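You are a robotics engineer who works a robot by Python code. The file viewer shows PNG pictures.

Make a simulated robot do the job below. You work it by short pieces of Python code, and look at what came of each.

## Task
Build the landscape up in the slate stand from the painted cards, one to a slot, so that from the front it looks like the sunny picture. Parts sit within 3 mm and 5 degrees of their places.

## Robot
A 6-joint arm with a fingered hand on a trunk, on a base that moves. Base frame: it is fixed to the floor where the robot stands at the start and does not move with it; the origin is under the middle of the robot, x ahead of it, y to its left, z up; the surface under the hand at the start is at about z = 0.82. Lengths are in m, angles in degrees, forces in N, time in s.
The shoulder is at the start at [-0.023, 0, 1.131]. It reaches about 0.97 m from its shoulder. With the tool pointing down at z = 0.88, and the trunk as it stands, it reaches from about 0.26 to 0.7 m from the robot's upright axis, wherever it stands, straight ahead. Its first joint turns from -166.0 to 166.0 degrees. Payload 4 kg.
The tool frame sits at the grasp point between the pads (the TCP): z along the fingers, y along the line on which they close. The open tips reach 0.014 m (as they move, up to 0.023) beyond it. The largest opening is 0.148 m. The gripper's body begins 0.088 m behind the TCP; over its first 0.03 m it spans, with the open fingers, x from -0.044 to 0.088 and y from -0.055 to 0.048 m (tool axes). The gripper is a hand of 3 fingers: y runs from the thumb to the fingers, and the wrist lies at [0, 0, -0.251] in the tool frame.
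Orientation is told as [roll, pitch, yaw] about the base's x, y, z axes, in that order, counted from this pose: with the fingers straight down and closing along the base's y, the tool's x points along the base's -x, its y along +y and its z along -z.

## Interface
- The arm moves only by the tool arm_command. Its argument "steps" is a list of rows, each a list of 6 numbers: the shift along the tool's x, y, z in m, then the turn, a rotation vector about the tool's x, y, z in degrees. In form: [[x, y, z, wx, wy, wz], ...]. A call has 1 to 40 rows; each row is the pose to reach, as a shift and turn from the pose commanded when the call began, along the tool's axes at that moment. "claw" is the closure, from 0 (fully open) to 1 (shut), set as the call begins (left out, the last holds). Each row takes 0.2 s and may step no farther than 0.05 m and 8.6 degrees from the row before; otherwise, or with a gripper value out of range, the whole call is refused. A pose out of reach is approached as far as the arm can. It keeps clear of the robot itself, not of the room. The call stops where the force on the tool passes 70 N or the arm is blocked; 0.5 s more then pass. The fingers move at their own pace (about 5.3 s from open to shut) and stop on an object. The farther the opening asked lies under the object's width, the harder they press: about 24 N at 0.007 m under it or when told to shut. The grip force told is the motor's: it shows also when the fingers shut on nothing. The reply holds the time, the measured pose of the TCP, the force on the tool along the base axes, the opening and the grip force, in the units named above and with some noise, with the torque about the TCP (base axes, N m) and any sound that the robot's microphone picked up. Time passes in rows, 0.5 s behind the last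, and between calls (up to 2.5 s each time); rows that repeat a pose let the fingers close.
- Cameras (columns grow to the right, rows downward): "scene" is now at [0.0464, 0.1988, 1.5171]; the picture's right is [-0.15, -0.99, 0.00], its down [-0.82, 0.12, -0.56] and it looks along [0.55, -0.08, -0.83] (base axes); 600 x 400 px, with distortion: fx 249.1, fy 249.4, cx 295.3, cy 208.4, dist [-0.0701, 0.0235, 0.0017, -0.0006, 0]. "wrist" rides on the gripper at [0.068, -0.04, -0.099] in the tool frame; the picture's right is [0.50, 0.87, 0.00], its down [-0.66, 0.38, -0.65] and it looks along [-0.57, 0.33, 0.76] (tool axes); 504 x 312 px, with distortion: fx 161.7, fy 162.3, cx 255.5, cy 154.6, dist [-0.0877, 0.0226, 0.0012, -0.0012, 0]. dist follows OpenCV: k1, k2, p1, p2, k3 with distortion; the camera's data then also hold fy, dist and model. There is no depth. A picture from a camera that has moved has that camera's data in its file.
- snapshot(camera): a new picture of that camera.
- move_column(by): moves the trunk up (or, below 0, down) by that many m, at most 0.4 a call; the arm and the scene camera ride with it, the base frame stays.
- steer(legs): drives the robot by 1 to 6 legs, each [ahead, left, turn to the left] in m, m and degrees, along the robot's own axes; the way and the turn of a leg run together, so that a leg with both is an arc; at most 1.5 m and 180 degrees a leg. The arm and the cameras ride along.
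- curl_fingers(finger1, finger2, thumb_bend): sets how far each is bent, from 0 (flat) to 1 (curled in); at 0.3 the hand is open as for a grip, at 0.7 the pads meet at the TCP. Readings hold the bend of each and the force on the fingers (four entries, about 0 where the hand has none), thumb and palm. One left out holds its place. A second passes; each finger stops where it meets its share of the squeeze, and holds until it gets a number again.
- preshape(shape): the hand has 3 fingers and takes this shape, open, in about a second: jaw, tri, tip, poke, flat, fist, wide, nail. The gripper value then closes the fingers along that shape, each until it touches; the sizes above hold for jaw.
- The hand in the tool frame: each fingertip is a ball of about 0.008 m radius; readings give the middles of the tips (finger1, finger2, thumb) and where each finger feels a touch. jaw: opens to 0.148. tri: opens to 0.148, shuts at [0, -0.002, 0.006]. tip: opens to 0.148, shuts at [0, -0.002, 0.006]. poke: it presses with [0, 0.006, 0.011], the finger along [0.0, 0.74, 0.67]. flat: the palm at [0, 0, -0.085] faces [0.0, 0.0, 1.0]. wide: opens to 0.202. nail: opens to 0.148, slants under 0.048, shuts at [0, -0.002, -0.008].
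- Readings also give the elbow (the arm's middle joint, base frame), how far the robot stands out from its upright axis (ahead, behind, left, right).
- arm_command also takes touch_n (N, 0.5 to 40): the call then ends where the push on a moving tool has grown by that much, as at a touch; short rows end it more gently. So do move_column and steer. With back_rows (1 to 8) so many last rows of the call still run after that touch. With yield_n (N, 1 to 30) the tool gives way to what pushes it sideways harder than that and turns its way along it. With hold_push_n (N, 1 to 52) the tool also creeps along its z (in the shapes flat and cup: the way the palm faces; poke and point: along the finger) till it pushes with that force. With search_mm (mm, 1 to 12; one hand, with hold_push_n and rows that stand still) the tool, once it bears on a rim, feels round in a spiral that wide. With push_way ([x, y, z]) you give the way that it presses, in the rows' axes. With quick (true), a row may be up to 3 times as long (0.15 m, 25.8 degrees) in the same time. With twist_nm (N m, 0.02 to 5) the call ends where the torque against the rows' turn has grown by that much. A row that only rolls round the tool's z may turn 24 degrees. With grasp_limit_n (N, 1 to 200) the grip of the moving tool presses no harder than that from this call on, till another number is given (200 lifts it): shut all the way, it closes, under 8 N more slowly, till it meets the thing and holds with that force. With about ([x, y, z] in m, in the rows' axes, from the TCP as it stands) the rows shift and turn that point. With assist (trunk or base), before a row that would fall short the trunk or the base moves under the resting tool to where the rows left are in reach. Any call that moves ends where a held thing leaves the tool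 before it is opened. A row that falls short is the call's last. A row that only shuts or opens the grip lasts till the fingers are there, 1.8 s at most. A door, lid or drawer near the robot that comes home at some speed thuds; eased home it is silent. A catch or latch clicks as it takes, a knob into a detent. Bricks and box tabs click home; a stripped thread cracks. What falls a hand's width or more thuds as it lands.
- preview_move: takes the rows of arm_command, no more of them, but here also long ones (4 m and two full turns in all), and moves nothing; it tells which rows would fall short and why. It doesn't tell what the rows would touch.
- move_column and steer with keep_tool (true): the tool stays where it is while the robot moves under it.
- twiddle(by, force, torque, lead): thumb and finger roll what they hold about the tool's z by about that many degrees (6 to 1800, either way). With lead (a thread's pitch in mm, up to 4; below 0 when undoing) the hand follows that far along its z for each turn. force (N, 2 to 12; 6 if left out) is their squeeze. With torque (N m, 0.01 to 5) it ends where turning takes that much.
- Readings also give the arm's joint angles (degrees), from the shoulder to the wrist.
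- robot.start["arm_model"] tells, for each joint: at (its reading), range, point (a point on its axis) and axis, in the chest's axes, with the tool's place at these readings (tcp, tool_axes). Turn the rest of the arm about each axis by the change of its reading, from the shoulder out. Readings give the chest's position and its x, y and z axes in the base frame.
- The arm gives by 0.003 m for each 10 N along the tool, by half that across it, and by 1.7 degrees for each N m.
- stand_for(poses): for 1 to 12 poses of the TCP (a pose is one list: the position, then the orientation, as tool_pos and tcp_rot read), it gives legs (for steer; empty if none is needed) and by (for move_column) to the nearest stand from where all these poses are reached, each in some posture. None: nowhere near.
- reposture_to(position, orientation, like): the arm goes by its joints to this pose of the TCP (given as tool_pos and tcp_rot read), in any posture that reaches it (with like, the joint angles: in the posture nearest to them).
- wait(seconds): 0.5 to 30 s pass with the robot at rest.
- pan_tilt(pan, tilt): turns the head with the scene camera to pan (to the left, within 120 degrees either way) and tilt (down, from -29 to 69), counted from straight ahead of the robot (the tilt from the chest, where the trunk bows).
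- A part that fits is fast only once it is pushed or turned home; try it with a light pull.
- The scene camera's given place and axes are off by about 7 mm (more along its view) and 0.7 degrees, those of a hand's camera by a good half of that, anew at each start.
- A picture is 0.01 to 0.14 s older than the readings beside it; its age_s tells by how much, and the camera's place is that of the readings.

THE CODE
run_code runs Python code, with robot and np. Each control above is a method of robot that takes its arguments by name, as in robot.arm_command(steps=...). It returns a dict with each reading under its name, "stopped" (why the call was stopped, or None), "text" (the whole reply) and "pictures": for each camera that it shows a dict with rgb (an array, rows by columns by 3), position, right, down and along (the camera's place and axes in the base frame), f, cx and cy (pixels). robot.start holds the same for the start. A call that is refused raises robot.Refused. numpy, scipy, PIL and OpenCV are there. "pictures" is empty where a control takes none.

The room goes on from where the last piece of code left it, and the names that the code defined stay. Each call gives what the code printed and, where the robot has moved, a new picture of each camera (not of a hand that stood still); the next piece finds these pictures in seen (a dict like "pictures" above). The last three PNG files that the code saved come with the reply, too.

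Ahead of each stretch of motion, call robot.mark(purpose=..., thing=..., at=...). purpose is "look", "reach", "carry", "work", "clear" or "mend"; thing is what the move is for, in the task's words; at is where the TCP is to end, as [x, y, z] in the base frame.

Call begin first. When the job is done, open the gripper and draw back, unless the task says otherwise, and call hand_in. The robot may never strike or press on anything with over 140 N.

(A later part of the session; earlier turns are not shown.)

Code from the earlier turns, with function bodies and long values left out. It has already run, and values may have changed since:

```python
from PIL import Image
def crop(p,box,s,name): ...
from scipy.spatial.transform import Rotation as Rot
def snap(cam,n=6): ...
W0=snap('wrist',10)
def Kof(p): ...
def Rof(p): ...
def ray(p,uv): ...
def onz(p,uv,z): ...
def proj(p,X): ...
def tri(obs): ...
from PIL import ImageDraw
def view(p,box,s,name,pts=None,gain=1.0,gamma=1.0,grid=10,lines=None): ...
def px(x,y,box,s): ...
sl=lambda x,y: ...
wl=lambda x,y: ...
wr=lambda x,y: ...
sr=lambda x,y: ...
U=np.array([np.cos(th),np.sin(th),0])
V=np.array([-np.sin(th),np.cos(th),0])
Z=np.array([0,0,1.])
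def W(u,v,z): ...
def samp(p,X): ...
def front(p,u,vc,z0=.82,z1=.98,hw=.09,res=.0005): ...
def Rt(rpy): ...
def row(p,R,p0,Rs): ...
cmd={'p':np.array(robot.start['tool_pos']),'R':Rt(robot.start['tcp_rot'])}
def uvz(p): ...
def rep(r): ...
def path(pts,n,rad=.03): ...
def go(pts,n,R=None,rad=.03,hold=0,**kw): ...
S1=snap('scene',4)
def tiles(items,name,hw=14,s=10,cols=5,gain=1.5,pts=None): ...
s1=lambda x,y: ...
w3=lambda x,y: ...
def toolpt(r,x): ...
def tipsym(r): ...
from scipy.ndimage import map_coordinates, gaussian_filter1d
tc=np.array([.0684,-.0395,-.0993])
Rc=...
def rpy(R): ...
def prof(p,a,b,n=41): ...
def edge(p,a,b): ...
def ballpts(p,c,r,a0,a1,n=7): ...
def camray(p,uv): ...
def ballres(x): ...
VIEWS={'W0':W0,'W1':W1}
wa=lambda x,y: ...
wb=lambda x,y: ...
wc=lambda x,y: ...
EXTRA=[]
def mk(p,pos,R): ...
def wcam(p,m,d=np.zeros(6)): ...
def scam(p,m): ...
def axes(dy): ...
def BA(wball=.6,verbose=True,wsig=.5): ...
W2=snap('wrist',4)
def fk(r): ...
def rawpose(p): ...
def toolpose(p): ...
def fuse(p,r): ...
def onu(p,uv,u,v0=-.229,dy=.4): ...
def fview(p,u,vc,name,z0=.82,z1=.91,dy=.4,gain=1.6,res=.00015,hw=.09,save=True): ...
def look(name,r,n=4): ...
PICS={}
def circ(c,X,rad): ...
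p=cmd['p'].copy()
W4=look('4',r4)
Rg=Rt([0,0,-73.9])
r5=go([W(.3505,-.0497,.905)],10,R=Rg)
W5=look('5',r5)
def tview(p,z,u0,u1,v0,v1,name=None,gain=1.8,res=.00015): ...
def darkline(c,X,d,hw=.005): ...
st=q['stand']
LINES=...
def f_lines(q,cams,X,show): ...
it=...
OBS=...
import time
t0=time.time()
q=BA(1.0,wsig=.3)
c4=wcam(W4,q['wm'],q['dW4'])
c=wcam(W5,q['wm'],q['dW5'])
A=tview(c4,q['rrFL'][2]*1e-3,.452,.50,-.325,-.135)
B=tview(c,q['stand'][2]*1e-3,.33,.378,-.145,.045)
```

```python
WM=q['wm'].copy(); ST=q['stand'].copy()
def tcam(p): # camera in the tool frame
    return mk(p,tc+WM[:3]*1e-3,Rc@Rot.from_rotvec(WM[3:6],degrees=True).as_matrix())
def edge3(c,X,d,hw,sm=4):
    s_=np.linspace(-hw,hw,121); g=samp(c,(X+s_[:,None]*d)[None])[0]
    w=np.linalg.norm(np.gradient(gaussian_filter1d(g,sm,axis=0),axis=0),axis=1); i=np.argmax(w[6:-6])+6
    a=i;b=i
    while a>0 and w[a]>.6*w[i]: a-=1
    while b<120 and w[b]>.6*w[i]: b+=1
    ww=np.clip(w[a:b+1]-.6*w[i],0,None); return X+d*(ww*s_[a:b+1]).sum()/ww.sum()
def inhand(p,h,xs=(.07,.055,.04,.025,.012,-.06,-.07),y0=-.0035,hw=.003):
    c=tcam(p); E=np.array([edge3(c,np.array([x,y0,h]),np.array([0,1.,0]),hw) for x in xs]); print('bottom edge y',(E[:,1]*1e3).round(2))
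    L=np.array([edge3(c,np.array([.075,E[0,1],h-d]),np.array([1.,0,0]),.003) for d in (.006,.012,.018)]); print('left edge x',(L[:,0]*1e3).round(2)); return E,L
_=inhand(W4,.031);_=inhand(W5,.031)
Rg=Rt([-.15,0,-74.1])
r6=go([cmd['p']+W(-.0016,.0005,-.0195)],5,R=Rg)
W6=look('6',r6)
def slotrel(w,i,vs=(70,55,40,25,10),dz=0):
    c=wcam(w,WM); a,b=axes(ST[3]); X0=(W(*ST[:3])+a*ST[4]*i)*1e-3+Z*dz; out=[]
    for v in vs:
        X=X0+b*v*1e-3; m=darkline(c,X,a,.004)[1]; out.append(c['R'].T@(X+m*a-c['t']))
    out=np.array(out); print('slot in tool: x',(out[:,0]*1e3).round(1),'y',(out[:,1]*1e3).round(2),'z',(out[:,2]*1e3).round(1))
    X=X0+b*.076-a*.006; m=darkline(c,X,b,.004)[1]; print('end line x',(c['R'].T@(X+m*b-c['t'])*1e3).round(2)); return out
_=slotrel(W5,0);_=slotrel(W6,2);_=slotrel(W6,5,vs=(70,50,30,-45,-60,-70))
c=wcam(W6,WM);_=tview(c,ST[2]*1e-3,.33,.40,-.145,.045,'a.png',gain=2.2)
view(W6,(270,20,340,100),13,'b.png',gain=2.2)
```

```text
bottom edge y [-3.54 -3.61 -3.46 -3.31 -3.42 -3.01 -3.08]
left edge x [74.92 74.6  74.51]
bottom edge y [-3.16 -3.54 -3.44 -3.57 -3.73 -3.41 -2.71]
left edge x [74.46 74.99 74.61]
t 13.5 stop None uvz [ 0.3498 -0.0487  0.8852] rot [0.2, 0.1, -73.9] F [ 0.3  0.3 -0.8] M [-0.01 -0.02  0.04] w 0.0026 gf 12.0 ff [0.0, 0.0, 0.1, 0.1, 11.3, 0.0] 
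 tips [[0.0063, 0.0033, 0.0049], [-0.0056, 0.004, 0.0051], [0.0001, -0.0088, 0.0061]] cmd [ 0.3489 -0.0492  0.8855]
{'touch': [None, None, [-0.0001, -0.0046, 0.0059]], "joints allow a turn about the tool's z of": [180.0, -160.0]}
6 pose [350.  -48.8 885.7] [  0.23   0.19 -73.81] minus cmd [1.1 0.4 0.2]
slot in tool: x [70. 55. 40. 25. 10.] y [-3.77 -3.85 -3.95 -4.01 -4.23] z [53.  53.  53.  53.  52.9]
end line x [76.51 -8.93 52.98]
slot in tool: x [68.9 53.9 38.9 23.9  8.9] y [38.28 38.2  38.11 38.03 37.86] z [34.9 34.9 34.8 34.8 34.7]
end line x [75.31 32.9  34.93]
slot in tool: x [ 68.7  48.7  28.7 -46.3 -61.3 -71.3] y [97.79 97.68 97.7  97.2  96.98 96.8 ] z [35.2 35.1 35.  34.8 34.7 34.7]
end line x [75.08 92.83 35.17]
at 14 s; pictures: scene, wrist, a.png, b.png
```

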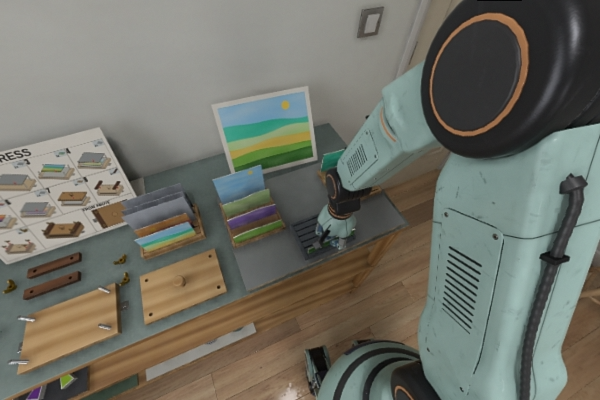

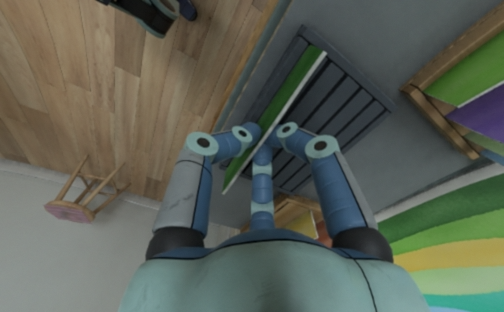

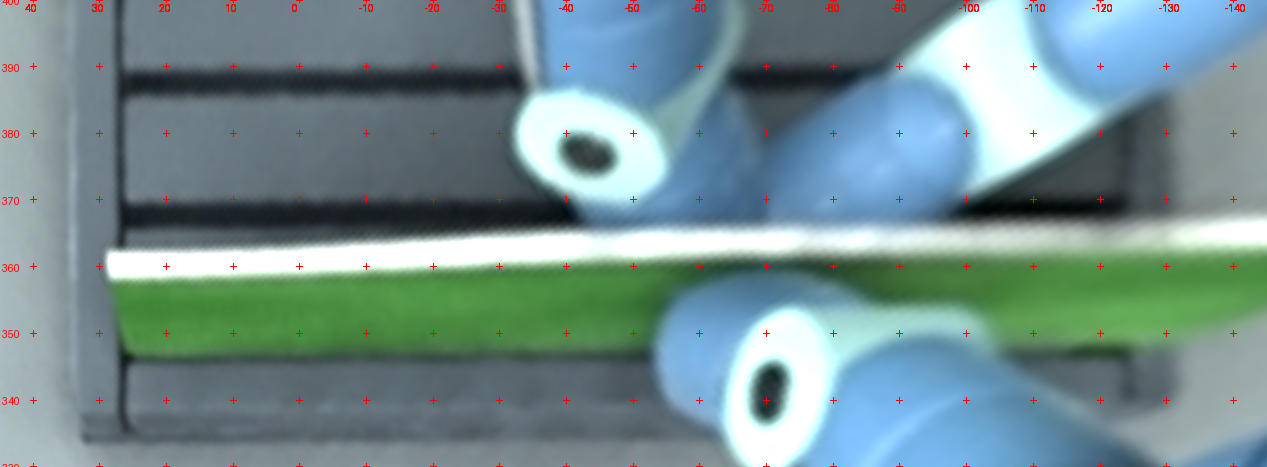

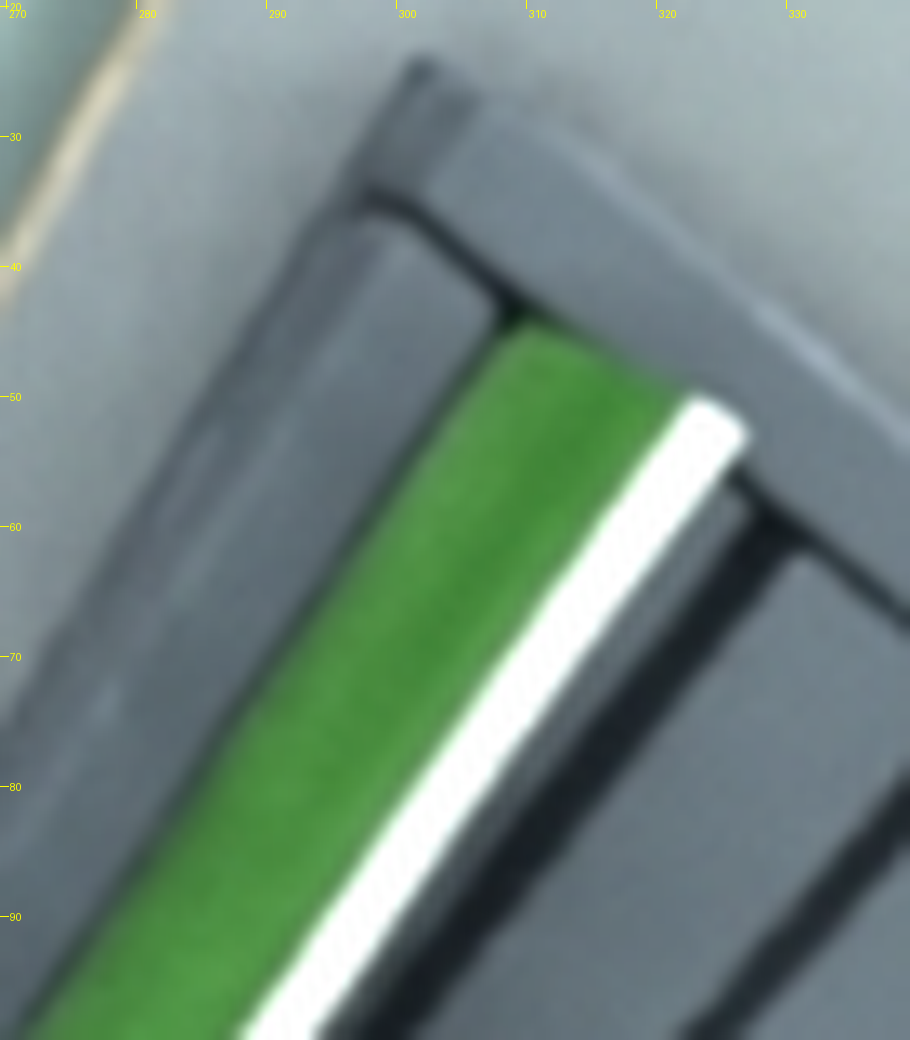

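```python
def lin(dp,n,R=None,lead=2,**kw):
    # straight, even descent; the sideways part and the turn are done in the first rows
    p0,R0_=cmd['p'],cmd['R']; R=R0_ if R is None else R; rv=Rot.from_matrix(R0_.T@R).as_rotvec(degrees=True); steps=[]
    for i in range(1,n+1):
        k=min(1,i/lead); d=np.array([dp[0]*k,dp[1]*k,dp[2]*i/n]); steps.append([float(x) for x in list(R0_.T@d)+list(rv*k)])
    r=robot.arm_command(steps=steps,**kw)
    cmd['p']=(fk(r)[0]*2+np.array(r['tool_pos']))/3 if r['stopped'] else p0+dp; cmd['R']=R
    rep(r); return r
Rg=Rt([-.2,-.05,-74.5])
r7=lin(W(0,.0002,-.020),10,R=Rg,lead=1,touch_n=4)
W7=look('7',r7)
_=inhand(W7,.003,xs=(.05,.04,.025,.012,-.06,-.07),hw=.002)
_=slotrel(W7,2);_=slotrel(W7,5,vs=(70,50,30,-45,-60,-70))
c=wcam(W7,WM);_=tview(c,ST[2]*1e-3,.33,.40,-.145,.045,'a.png',gain=2.2)
view(W7,(190,0,400,210),5,'b.png',gain=2)
```

```text
t 16.2 stop stopped in row 10: the force on the tool changed by as much as was asked; the commanded pose now lies on the row's line, as far along as the tool got uvz [ 0.3497 -0.0486  0.8681] rot [0.1, -0.3, -74.3] F [0.8 0.5 1.1] M [0.   0.   0.01] w 0.0029 gf 12.1 ff [0.0, 0.0, 0.0, 0.0, 11.7, 0.0] 
 tips [[0.005, 0.0038, 0.0051], [-0.0056, 0.004, 0.0051], [0.0001, -0.009, 0.0054]] cmd [ 0.3497 -0.049   0.8683]
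{'touch': [None, None, [-0.0007, -0.0036, 0.005]], "joints allow a turn about the tool's z of": [180.0, -160.0], 'stopped in row 10': "the force on the tool changed by as much as was asked; the commanded pose now lies on the row's line, as far along as the tool got"}
7 pose [349.7 -49.2 868.1] [  0.04  -0.28 -74.31] minus cmd [ 0.1 -0.2 -0.3]
bottom edge y [-2.28 -2.03 -1.87 -1.83 -1.76 -1.79]
left edge x [74.62 74.85 73.42]
slot in tool: x [69.9 54.9 39.9 24.9  9.9] y [37.84 37.8  37.82 38.   37.1 ] z [16.6 16.7 16.7 16.8 16.9]
end line x [76.48 32.62 16.55]
slot in tool: x [ 70.2  50.2  30.2 -44.8 -59.8 -69.8] y [97.37 97.21 97.48 97.87 97.87 97.81] z [16.6 16.7 16.8 17.2 17.3 17.3]
end line x [76.6  92.55 16.59]
at 16 s; pictures: scene, wrist, a.png, b.png
```

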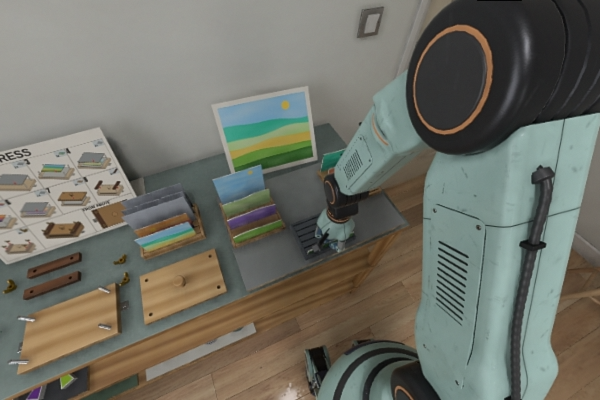

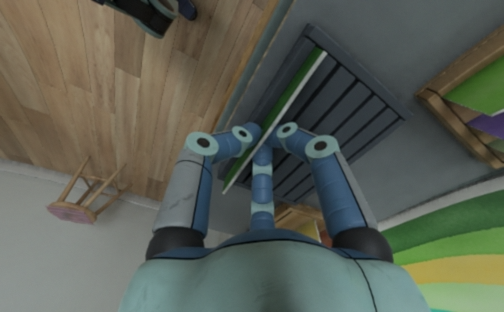

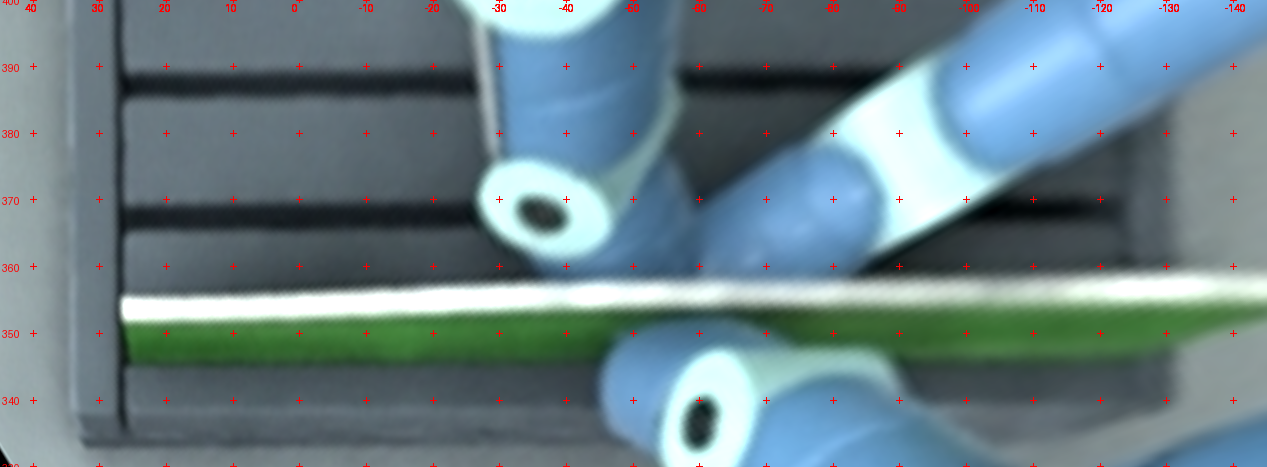

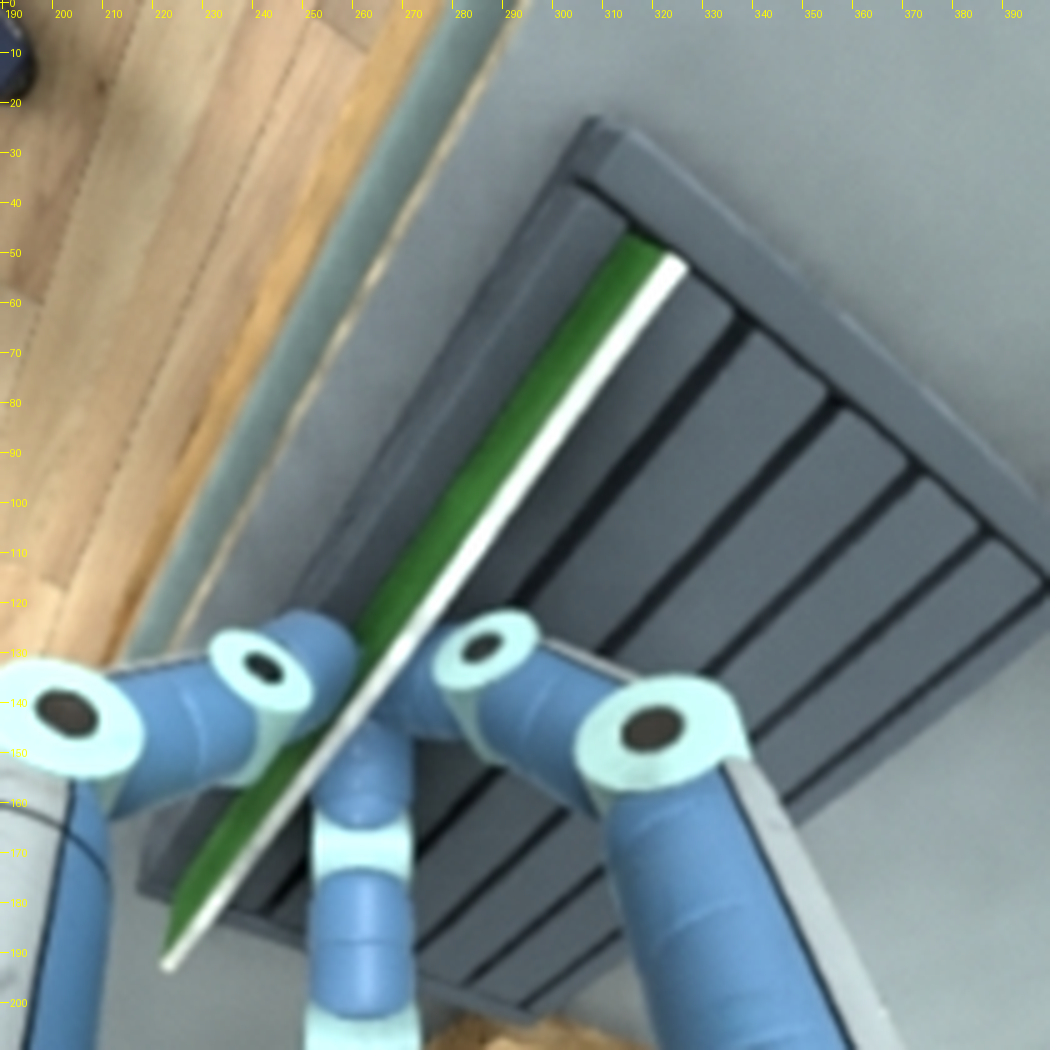

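```python
cmd['p']=W(.3499,-.0492,.8683)
def L3(p): return [float(x) for x in p]
def release_and_go(pts,n,R=None,wait=2,rad=.02,claw=.74):
    p0,R0_=cmd['p'],cmd['R']; R=R0_ if R is None else R
    ps,e=path([p0]+list(pts),n,rad); rv=Rot.from_matrix(R0_.T@R).as_rotvec(degrees=True)
    steps=[[0.]*6]*wait+[[float(x) for x in list(R0_.T@(p-p0))+list(rv*k)] for p,k in zip(ps,e)]
    r=robot.arm_command(steps=steps,claw=claw)
    cmd['p']=np.array(r['tool_pos']) if r['stopped'] else ps[-1]; cmd['R']=R; rep(r); return r
robot.mark(purpose='clear',thing='dark green card',at=L3(cmd['p']+Z*.03))
r=release_and_go([cmd['p']+Z*.03],4,wait=1)
robot.mark(purpose='reach',thing='bright green card',at=L3(W(.468,.132,.882)))
Rg=Rt([-.1,0,-74.35])
r8=go([W(.36,-.035,.925),W(.4685,.132,.93),W(.4685,.132,.893)],13,R=Rg,rad=.025)
W8=look('8',r8)
view(W8,(0,0,504,312),3,'a.png',gain=1.4,grid=50)
c=wcam(W8,WM)
tiles([(n,W8,proj(c,W(*q[n])*1e-3)[0]) for n in ['grL','grR','purL','purR','paleL','paleR']],'b.png',cols=3)
view(PICS['S8'],(205,155,380,275),7,'c.png',gain=1.5)
```

```text
t 18.3 stop None uvz [ 0.3509 -0.0482  0.8991] rot [0.1, -0.3, -74.3] F [-0.  -0.1  0.5] M [-0.01  0.    0.  ] w 0.039 gf 0.2 ff [0.0, 0.1, 0.1, 0.1, 0.0, 0.0] 
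 tips [[0.0225, 0.0139, 0.0051], [-0.0241, 0.0139, 0.005], [-0.0005, -0.0283, 0.0064]] cmd [ 0.3499 -0.0492  0.8983]
{"joints allow a turn about the tool's z of": [180.0, -160.0]}
t 21.2 stop None uvz [0.469  0.1314 0.8932] rot [0.1, -0.1, -74.5] F [ 0.2 -0.1 -0.3] M [ 0.02 -0.01  0.03] w 0.039 gf 0.1 ff [0.0, 0.1, 0.0, 0.1, 0.1, 0.0] 
 tips [[0.0225, 0.0139, 0.0051], [-0.0241, 0.0139, 0.005], [-0.0005, -0.0283, 0.0064]] cmd [0.4685 0.132  0.893 ]
{"joints allow a turn about the tool's z of": [150.0, -190.0]}
8 pose [468.4 131.5 893.9] [  0.05  -0.11 -74.4 ] minus cmd [-0.1 -0.5  0.9]
at 21 s; pictures: scene, wrist, a.png, b.png, c.png
```

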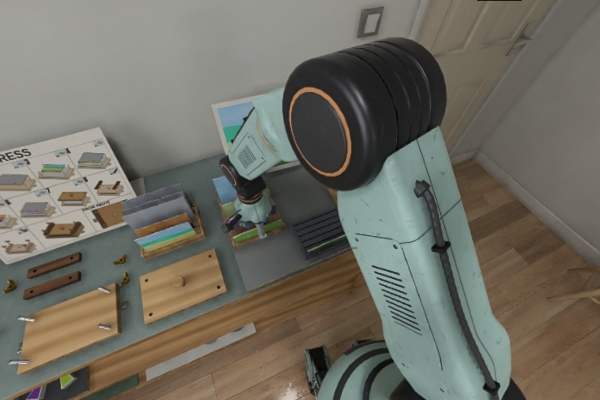

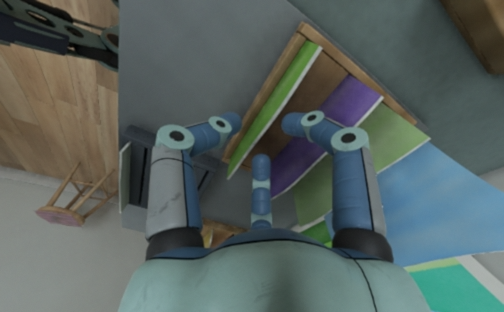

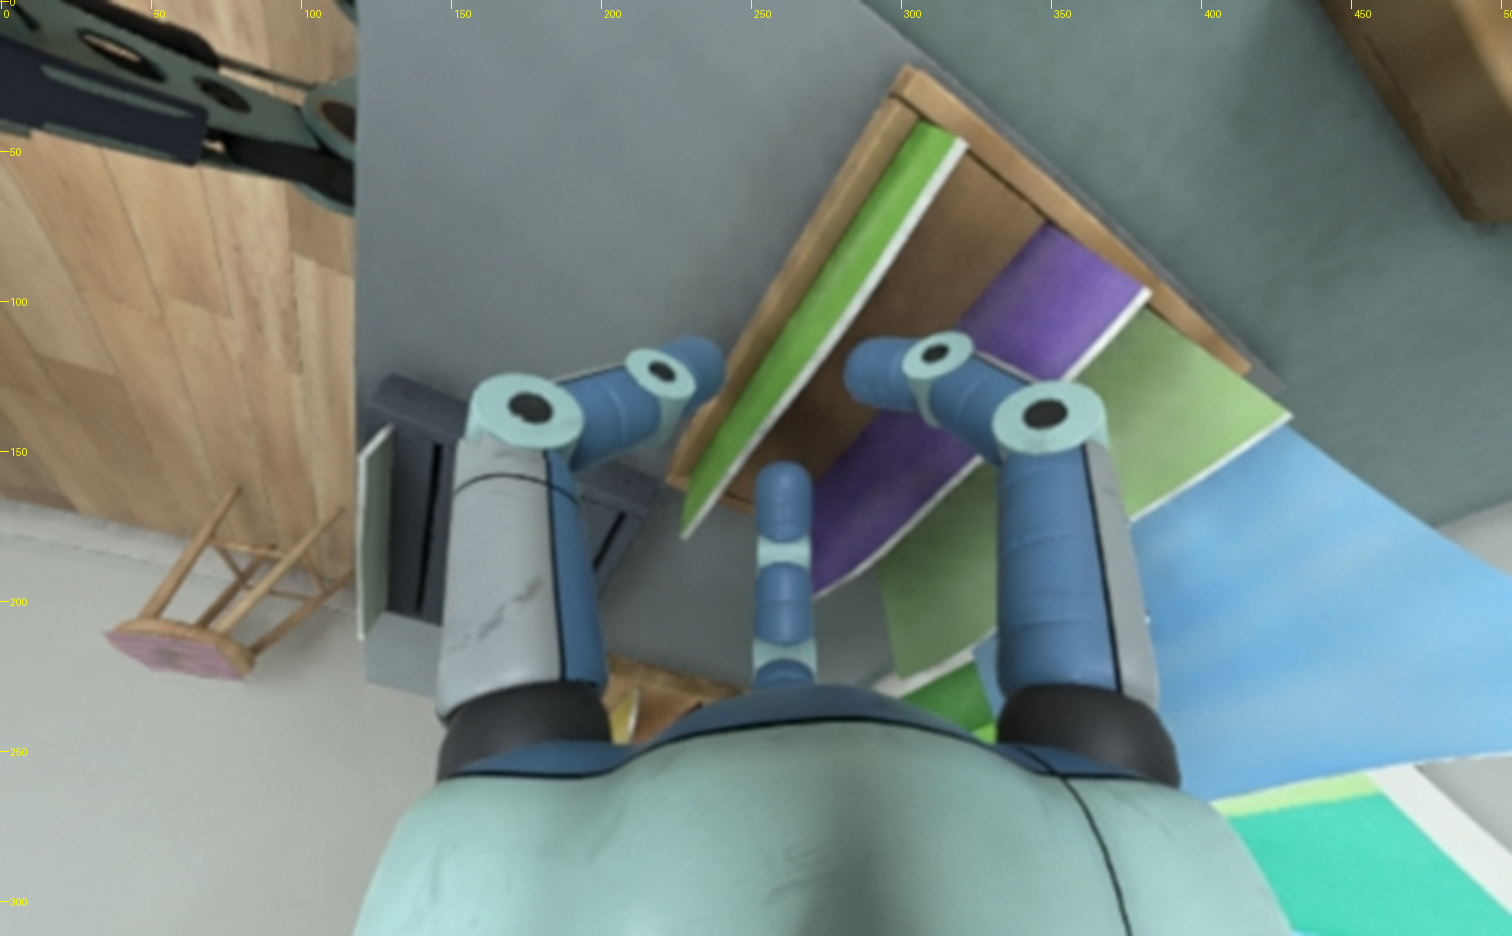

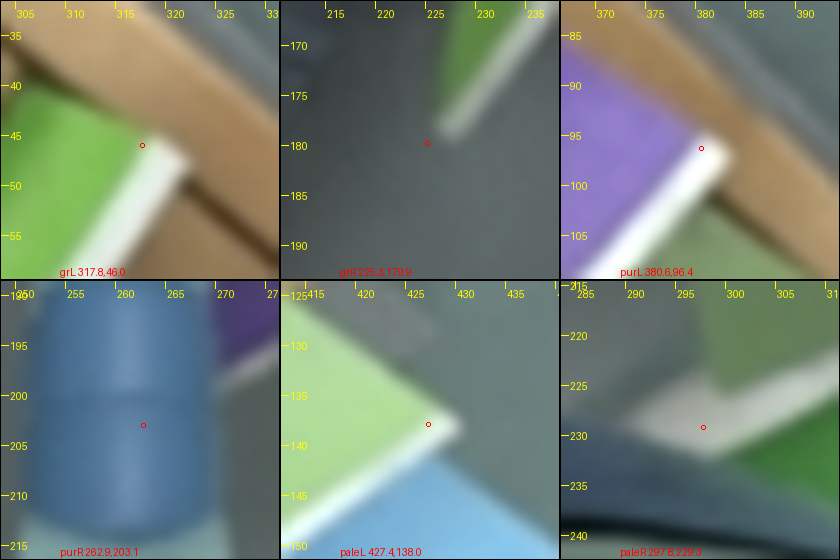

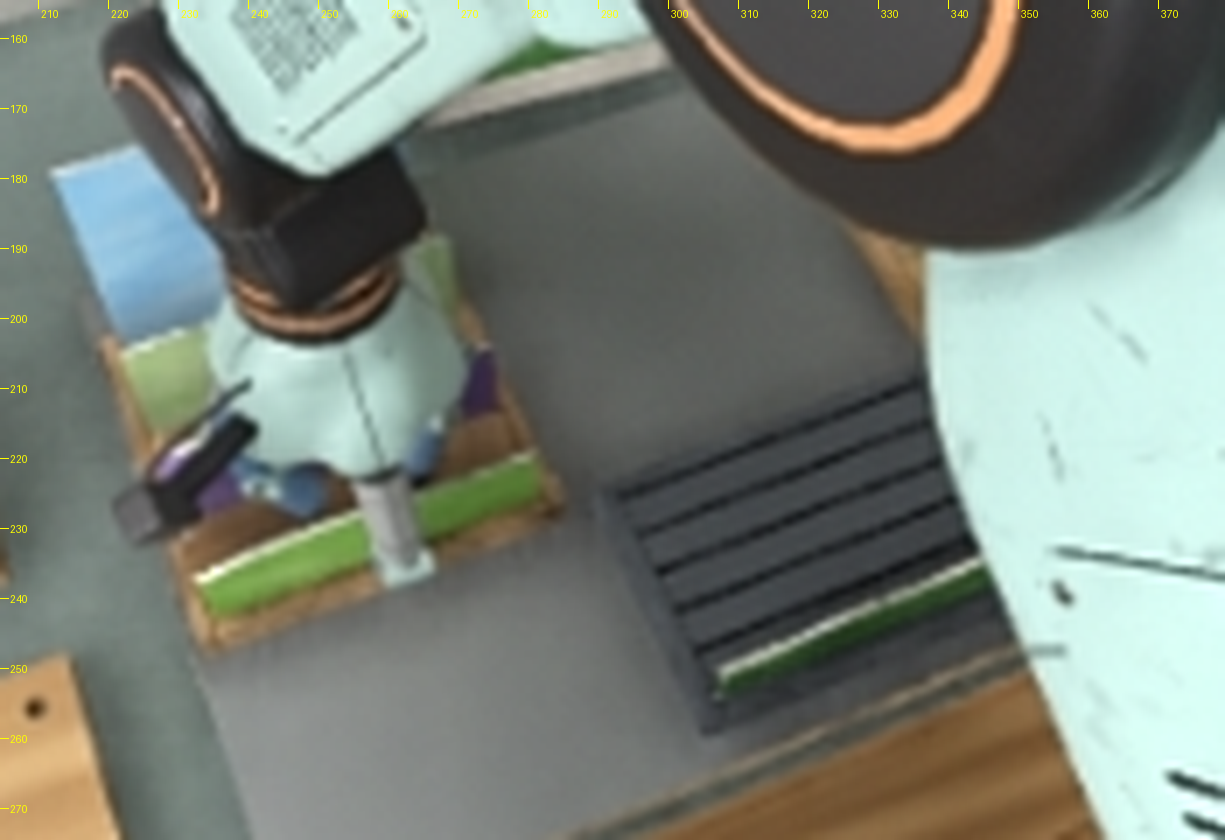

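```python
VIEWS['W8']=W8
OBS+=[('grL','W8',(320.9,46.2),.35),('grR','W8',(226.9,179.2),.35),('purL','W8',(382.5,96.0),.35),('paleL','W8',(429.9,137.5),.35),('paleR','W8',(299.2,226.6),.7)]
def f_prior(q,cams,X,show):
    return [(q['grL'][2]-q['dgL'][2]-(584-497)*.1846)/.7,(q['grR'][2]-q['dgR'][2]-(532-470)*.1846)/.7,(q['paleL'][2]-q['yelL'][2]-(413-323)*.1846)/.7,(q['paleR'][2]-q['paleL'][2]-(323-287)*.1846)/.7,(q['skyL'][2]-q['tealL'][2]-180*.1846)/.8,(q['stand'][4]-20)/.03]
f_prior.par={};EXTRA[:]=[f_lines,f_prior]
q=BA(1.0,wsig=.3)
def rackline(w,u,vc,zr=.8455,vs=(70,55,40,25,10,-10,-30,-50,-65),dy=.4):
    c=wcam(w,WM); a,b=axes(dy); E=np.array([edge3(c,W(u,vc,zr)+b*v*1e-3,a,.003) for v in vs]); print('slot front edge u',(((E-W(u,vc,zr))@a+u)*1e3).round(2))
rackline(W2,.468,-.229);rackline(W8,.466,.132)
c=wcam(W8,WM); _=fview(c,.4668,.132,'a.png',z0=.83,z1=.92,gain=1.3)
```

```text
W0 [('rrBL', [-0.9, -0.1])]
W1 []
W2 []
W5 []
W4 []
W8 [('paleR', [0.0, 1.5])]
S [('redL', [0.5, -0.7]), ('rrFL', [0.4, 1.2])]
tip [ 0.2 -0.8] tip [0.5 0.4] tip [-0.3  0.3] tip [0.2 0.1] tip [-0.2  0.3] tip [-0.3 -0.4] lines W0 [-0.  -0.1 -0.   0.1 -0.2 -0.1  0.1  0.2 -0.1  0.2  0.1  0.2 -0.1  0.1 -0.2  0.   0.1  0.3 -0.2  0.2 -0.   0.2  0.   0.1  0.1  0.   0.4 -0.1  0.1  0. ]
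lines W5 [ 0.   0.  -0.  -0.  -0.1 -0.  -0.   0.2  0.  -0.  -0.   0.1 -0.1  0.1  0.1  0.1  0.  -0.1  0.1 -0.1 -0.   0.  -0.1  0.   0.   0.1 -0.  -0.3]
lines S [-0.   0.1 -0.2 -0.2  0.2 -0.  -0.1  0.   0.1 -0.3  0.  -0.1 -0.2  0.1 -0.1 -0.3  0.1  0.2 -0.1  0.2 -0.1  0.1  0.2  0.1 -0.   0.1 -0.2  0.7 -0.5 -0.2]
cost 46.577532605993
wm [-1.56 -3.91 -6.74 -0.37 -0.22 -0.29  8.56] [0.39 0.46 0.65 0.09 0.11 0.09 0.23]
sm [ 2.78 -2.05  5.01 -0.28  0.12 -0.75] [1.66 1.79 1.48 0.14 0.13 0.1 ]
stand [348.96 -49.32 850.86   0.38  20.   152.17] [0.45 0.49 0.85 0.11 0.03 0.53]
yawR [0.4] [0.15]
yawL [0.17] [0.24]
w [150.31] [0.27]
dW0 [-0.17 -0.12  0.07 -0.02  0.   -0.03] [0.36 0.38 0.36 0.06 0.06 0.05]
dW1 [-0.05 -0.12 -0.05 -0.01  0.    0.01] [0.28 0.25 0.29 0.06 0.06 0.05]
dW2 [-0.15  0.18 -0.1  -0.01 -0.01  0.02] [0.28 0.26 0.28 0.06 0.06 0.05]
dW5 [ 0.89  0.25  0.22  0.01 -0.02  0.  ] [0.35 0.32 0.35 0.06 0.06 0.05]
dW4 [-0.12  0.17 -0.27  0.01  0.01 -0.  ] [0.29 0.26 0.3  0.06 0.06 0.05]
dW8 [-0.12 -0.37  0.1  -0.01 -0.01  0.  ] [0.37 0.36 0.35 0.06 0.06 0.06]
dgL [ 469.64 -153.97  862.94] [0.53 0.43 1.32]
dgR [ 470.51 -304.27  868.6 ] [0.49 0.54 0.82]
grL [467.02 207.78 878.88] [0.7  0.52 1.34]
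grR [467.48  57.47 880.07] [0.54 0.49 0.79]
paleL [566.19 208.25 908.86] [1.04 0.6  0.98]
paleR [566.64  57.96 914.7 ] [0.91 0.6  1.14]
picBR [ 705.48 -166.06  838.73] [5.65 2.26 5.86]
purL [516.47 207.94 897.24] [1.28 0.56 1.54]
purR [517.    57.6  894.75] [1.2  0.54 1.1 ]
redL [ 569.14 -153.42  908.84] [0.83 0.48 0.93]
redR [ 570.01 -303.77  914.13] [0.77 0.6  0.98]
rrBL [ 628.16 -144.39  845.48] [1.42 0.6  1.29]
rrFL [ 459.44 -145.67  845.48] [0.49 0.43 1.28]
skyL [622.97 208.53 966.12] [1.38 0.89 1.14]
skyR [623.35  58.18 966.05] [1.31 0.87 1.17]
sun [623.02  96.28 947.92] [2.47 1.05 2.49]
tabC [ 318.5  -336.43  818.81] [0.74 1.05 1.39]
tealL [ 614.87 -153.07  932.89] [1.   0.54 0.94]
tealR [ 615.87 -303.39  922.52] [0.95 0.65 1.06]
yelL [ 520.3  -153.83  892.78] [0.67 0.44 0.96]
yelR [ 521.26 -304.15  897.42] [0.81 0.56 2.23]
slot front edge u [467.68 467.74 467.68 467.59 467.65 467.59 467.4  467.64 467.11]
slot front edge u [466.26 464.65 466.3  466.53 465.97 466.02 466.34 466.6  465.07]
at 21 s; pictures: a.png
```

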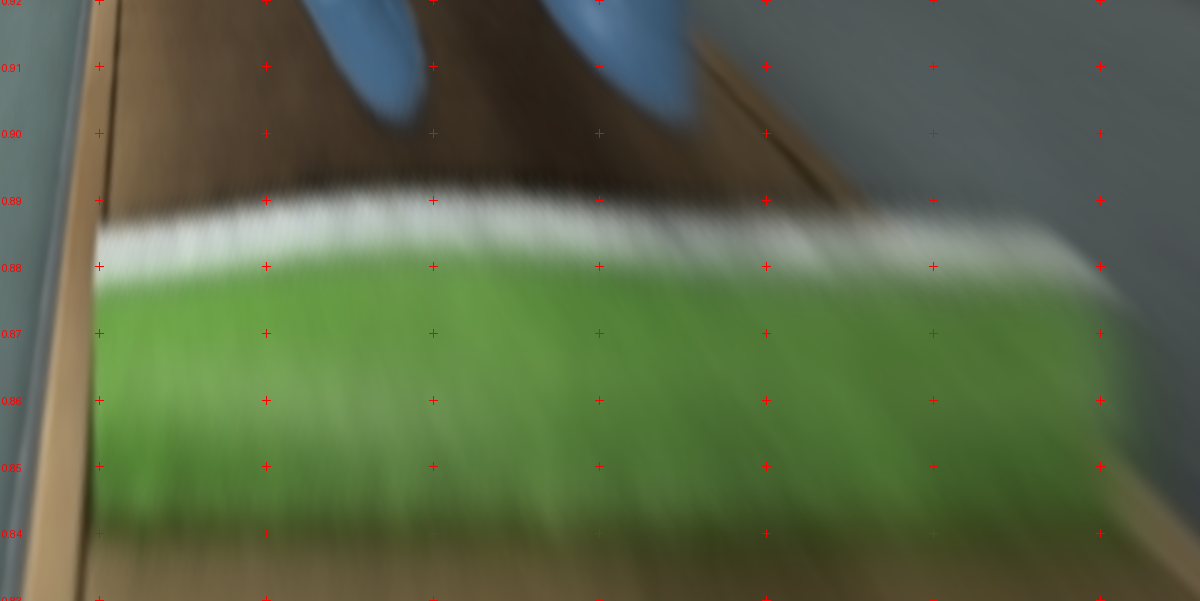

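```python
r9=go([cmd['p']+W(.001,.0014,-.0125)],3,hold=5,claw=1,grasp_limit_n=12)
W9=look('9',r9,2)
assert .0015<r9['grip_width']<.0045 and r9['grasp_force']>8
zg=toolpose(W9)[0][2]; h=zg-.8344; print('h',h)
robot.mark(purpose='carry',thing='bright green card',at=L3(W(.3696,-.049,.837+h)))
p=cmd['p'].copy()
r10=go([p+Z*.05,W(.3696,-.049,p[2]+.05),W(.3696,-.049,.856+h)],16,rad=.022)
W10=look('10',r10)
_=inhand(W10,h,xs=(.07,.055,.04,.025,.012,-.06,-.07),hw=.002)
_=slotrel(W10,3);_=slotrel(W10,5,vs=(70,50,30,-45,-60,-70))
c=wcam(W10,WM);_=tview(c,ST[2]*1e-3,.33,.46,-.145,.045,'a.png',gain=2.2)
view(W10,(190,0,400,210),5,'b.png',gain=2)
```

```text
t 23.3 stop None uvz [0.469  0.1345 0.8814] rot [0.1, -0.1, -74.5] F [ 1.1 -0.1 -0.3] M [ 0.05  0.02 -0.02] w 0.0008 gf 12.1 ff [12.4, 0.0, 0.0, 0.0, 11.7, 0.0] 
 tips [[0.0054, 0.0038, 0.0057], [-0.0058, 0.0041, 0.0058], [-0.0007, -0.0093, 0.0056]] cmd [0.4695 0.1334 0.8805]
{'mean force': [-0.18, -0.07, 0.34], 'touch': [[0.0014, 0.001, 0.0059], None, [-0.0006, -0.0047, 0.006]], "joints allow a turn about the tool's z of": [150.0, -190.0]}
9 pose [469.  133.4 881.7] [  0.13  -0.08 -74.4 ] minus cmd [-0.5 -0.   1.2]
Traceback (most recent call last):
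  File "code24", line 4, in <module>
    assert .0015<r9['grip_width']<.0045 and r9['grasp_force']>8
           ^^^^^^^^^^^^^^^^^^^^^^^^^^^^^^^^^^^^^^^^^^^^^^^^^^^^
AssertionError
at 23 s; pictures: scene, wrist
```

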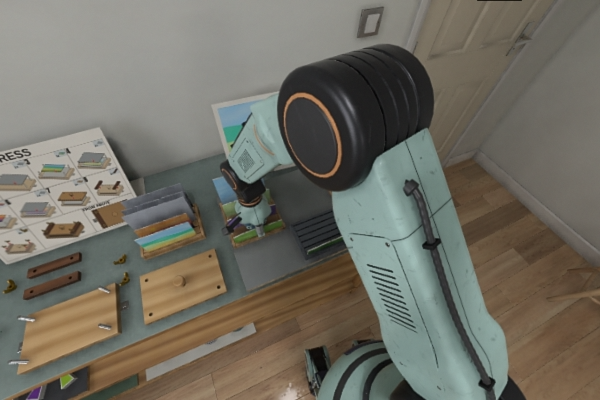

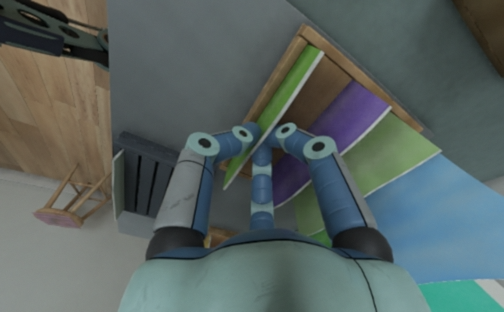

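```python
view(W9,(190,0,400,210),5,'a.png',gain=1.6)
c=wcam(W9,WM);t=uvz(c['t']); _=fview(c,t[0]-.0035,t[1],'b.png',z0=.83,z1=.92,dy=.2,gain=1.3)
```

```text
at 23 s; pictures: a.png, b.png
```

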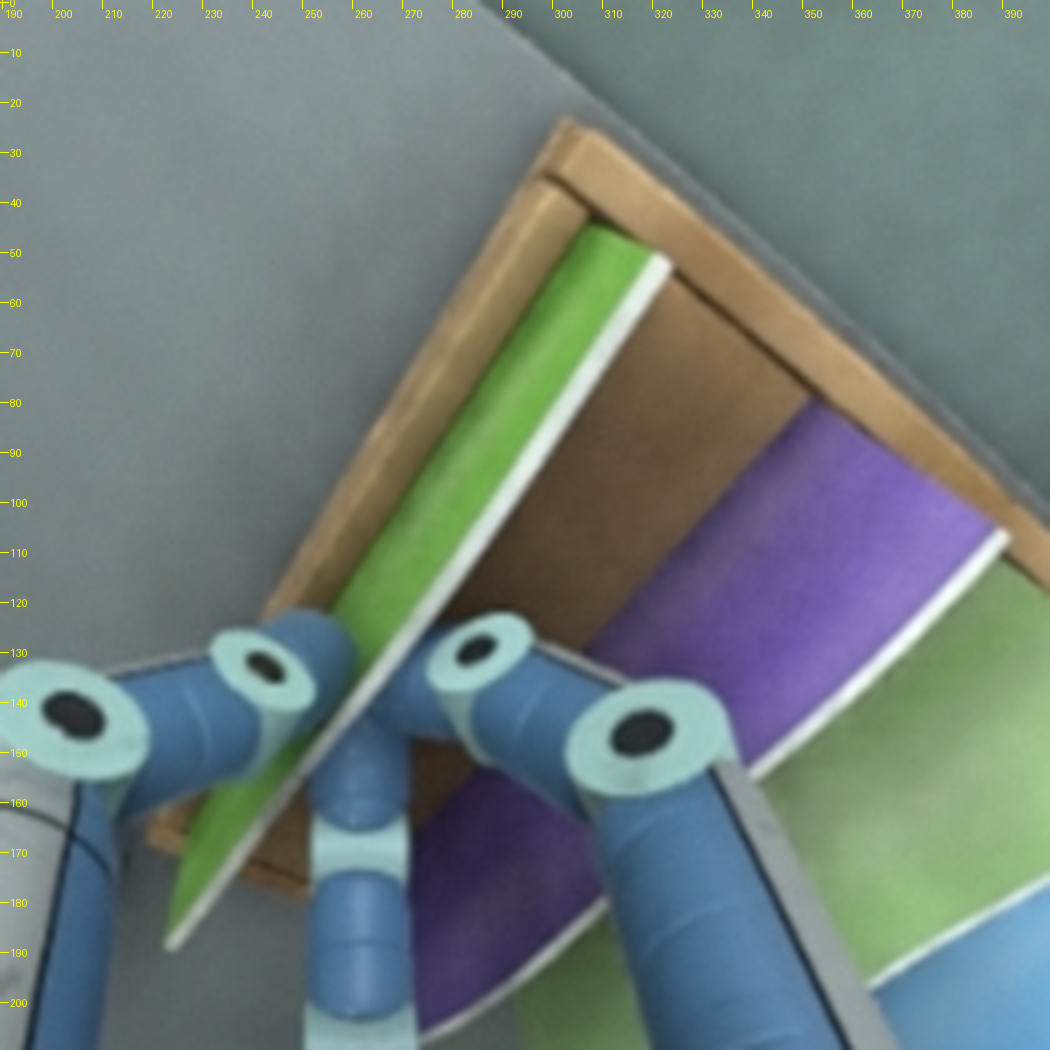

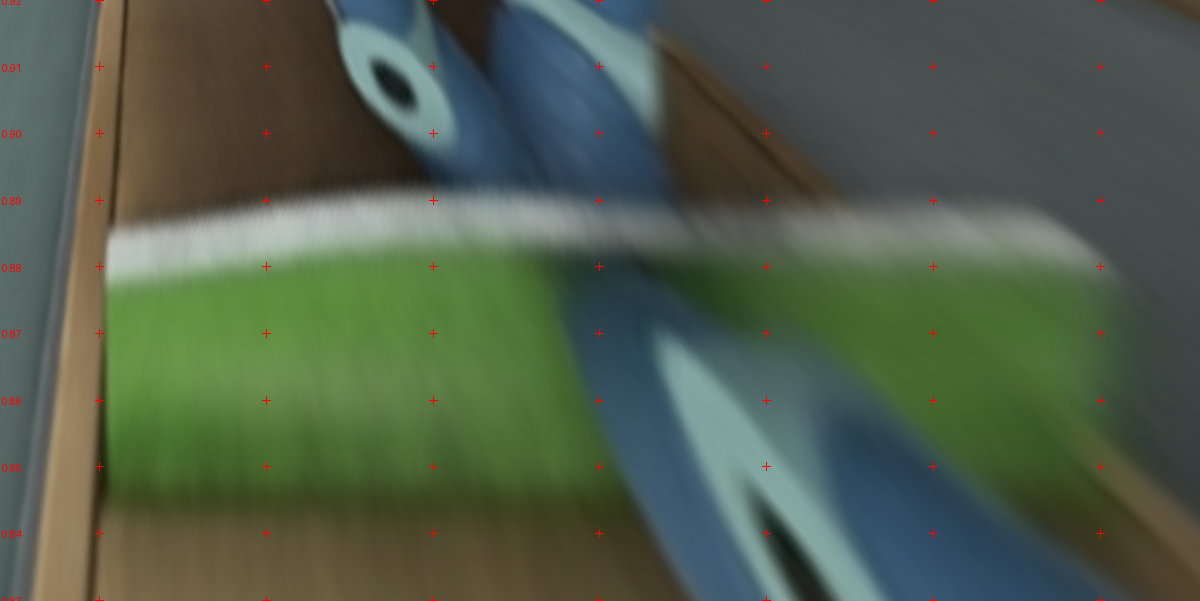

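```python
zg=toolpose(W9)[0][2]; h=zg-.8344; print('h',h)
robot.mark(purpose='carry',thing='bright green card',at=L3(W(.3696,-.049,.837+h)))
p=cmd['p'].copy()
r10=go([p+Z*.05,W(.3696,-.0488,p[2]+.05),W(.3696,-.0488,.856+h)],16,rad=.022)
W10=look('10',r10)
_=inhand(W10,h,xs=(.07,.055,.04,.025,.012,-.06,-.07),hw=.002)
_=slotrel(W10,3);_=slotrel(W10,5,vs=(70,50,30,-45,-60,-70))
c=wcam(W10,WM);_=tview(c,ST[2]*1e-3,.33,.46,-.145,.045,'a.png',gain=2.2)
view(W10,(190,0,400,210),5,'b.png',gain=2)
```

```text
h 0.04732933848750054
t 27.0 stop None uvz [ 0.3706 -0.0496  0.9035] rot [0.1, -0.2, -74.3] F [-0.8  0.   0.1] M [0.01 0.02 0.02] w 0.0008 gf 12.0 ff [0.0, 0.0, 0.0, 0.0, 11.6, 0.0] 
 tips [[0.0054, 0.0038, 0.0057], [-0.0058, 0.0041, 0.0058], [-0.0007, -0.0093, 0.0056]] cmd [ 0.3696 -0.0488  0.9033]
{'touch': [None, None, [0.0001, -0.0039, 0.0057]], "joints allow a turn about the tool's z of": [180.0, -160.0]}
10 pose [370.4 -49.9 904.1] [  0.06  -0.1  -74.35] minus cmd [ 0.8 -1.1  0.8]
bottom edge y [-5.04 -4.96 -2.52 -2.42 -2.32 -4.46 -2.45]
left edge x [75.83 75.4  75.19]
slot in tool: x [70.7 55.7 40.7 25.7 10.7] y [38.1  38.12 38.22 38.24 38.3 ] z [52.9 52.9 52.9 52.9 53. ]
end line x [76.43 31.82 52.84]
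slot in tool: x [ 70.9  50.9  30.9 -44.1 -59.1 -69.1] y [77.82 77.95 78.09 78.37 78.27 78.47] z [52.9 52.9 53.  53.1 53.1 53.1]
end line x [76.44 71.77 52.88]
at 27 s; pictures: scene, wrist, a.png, b.png
```

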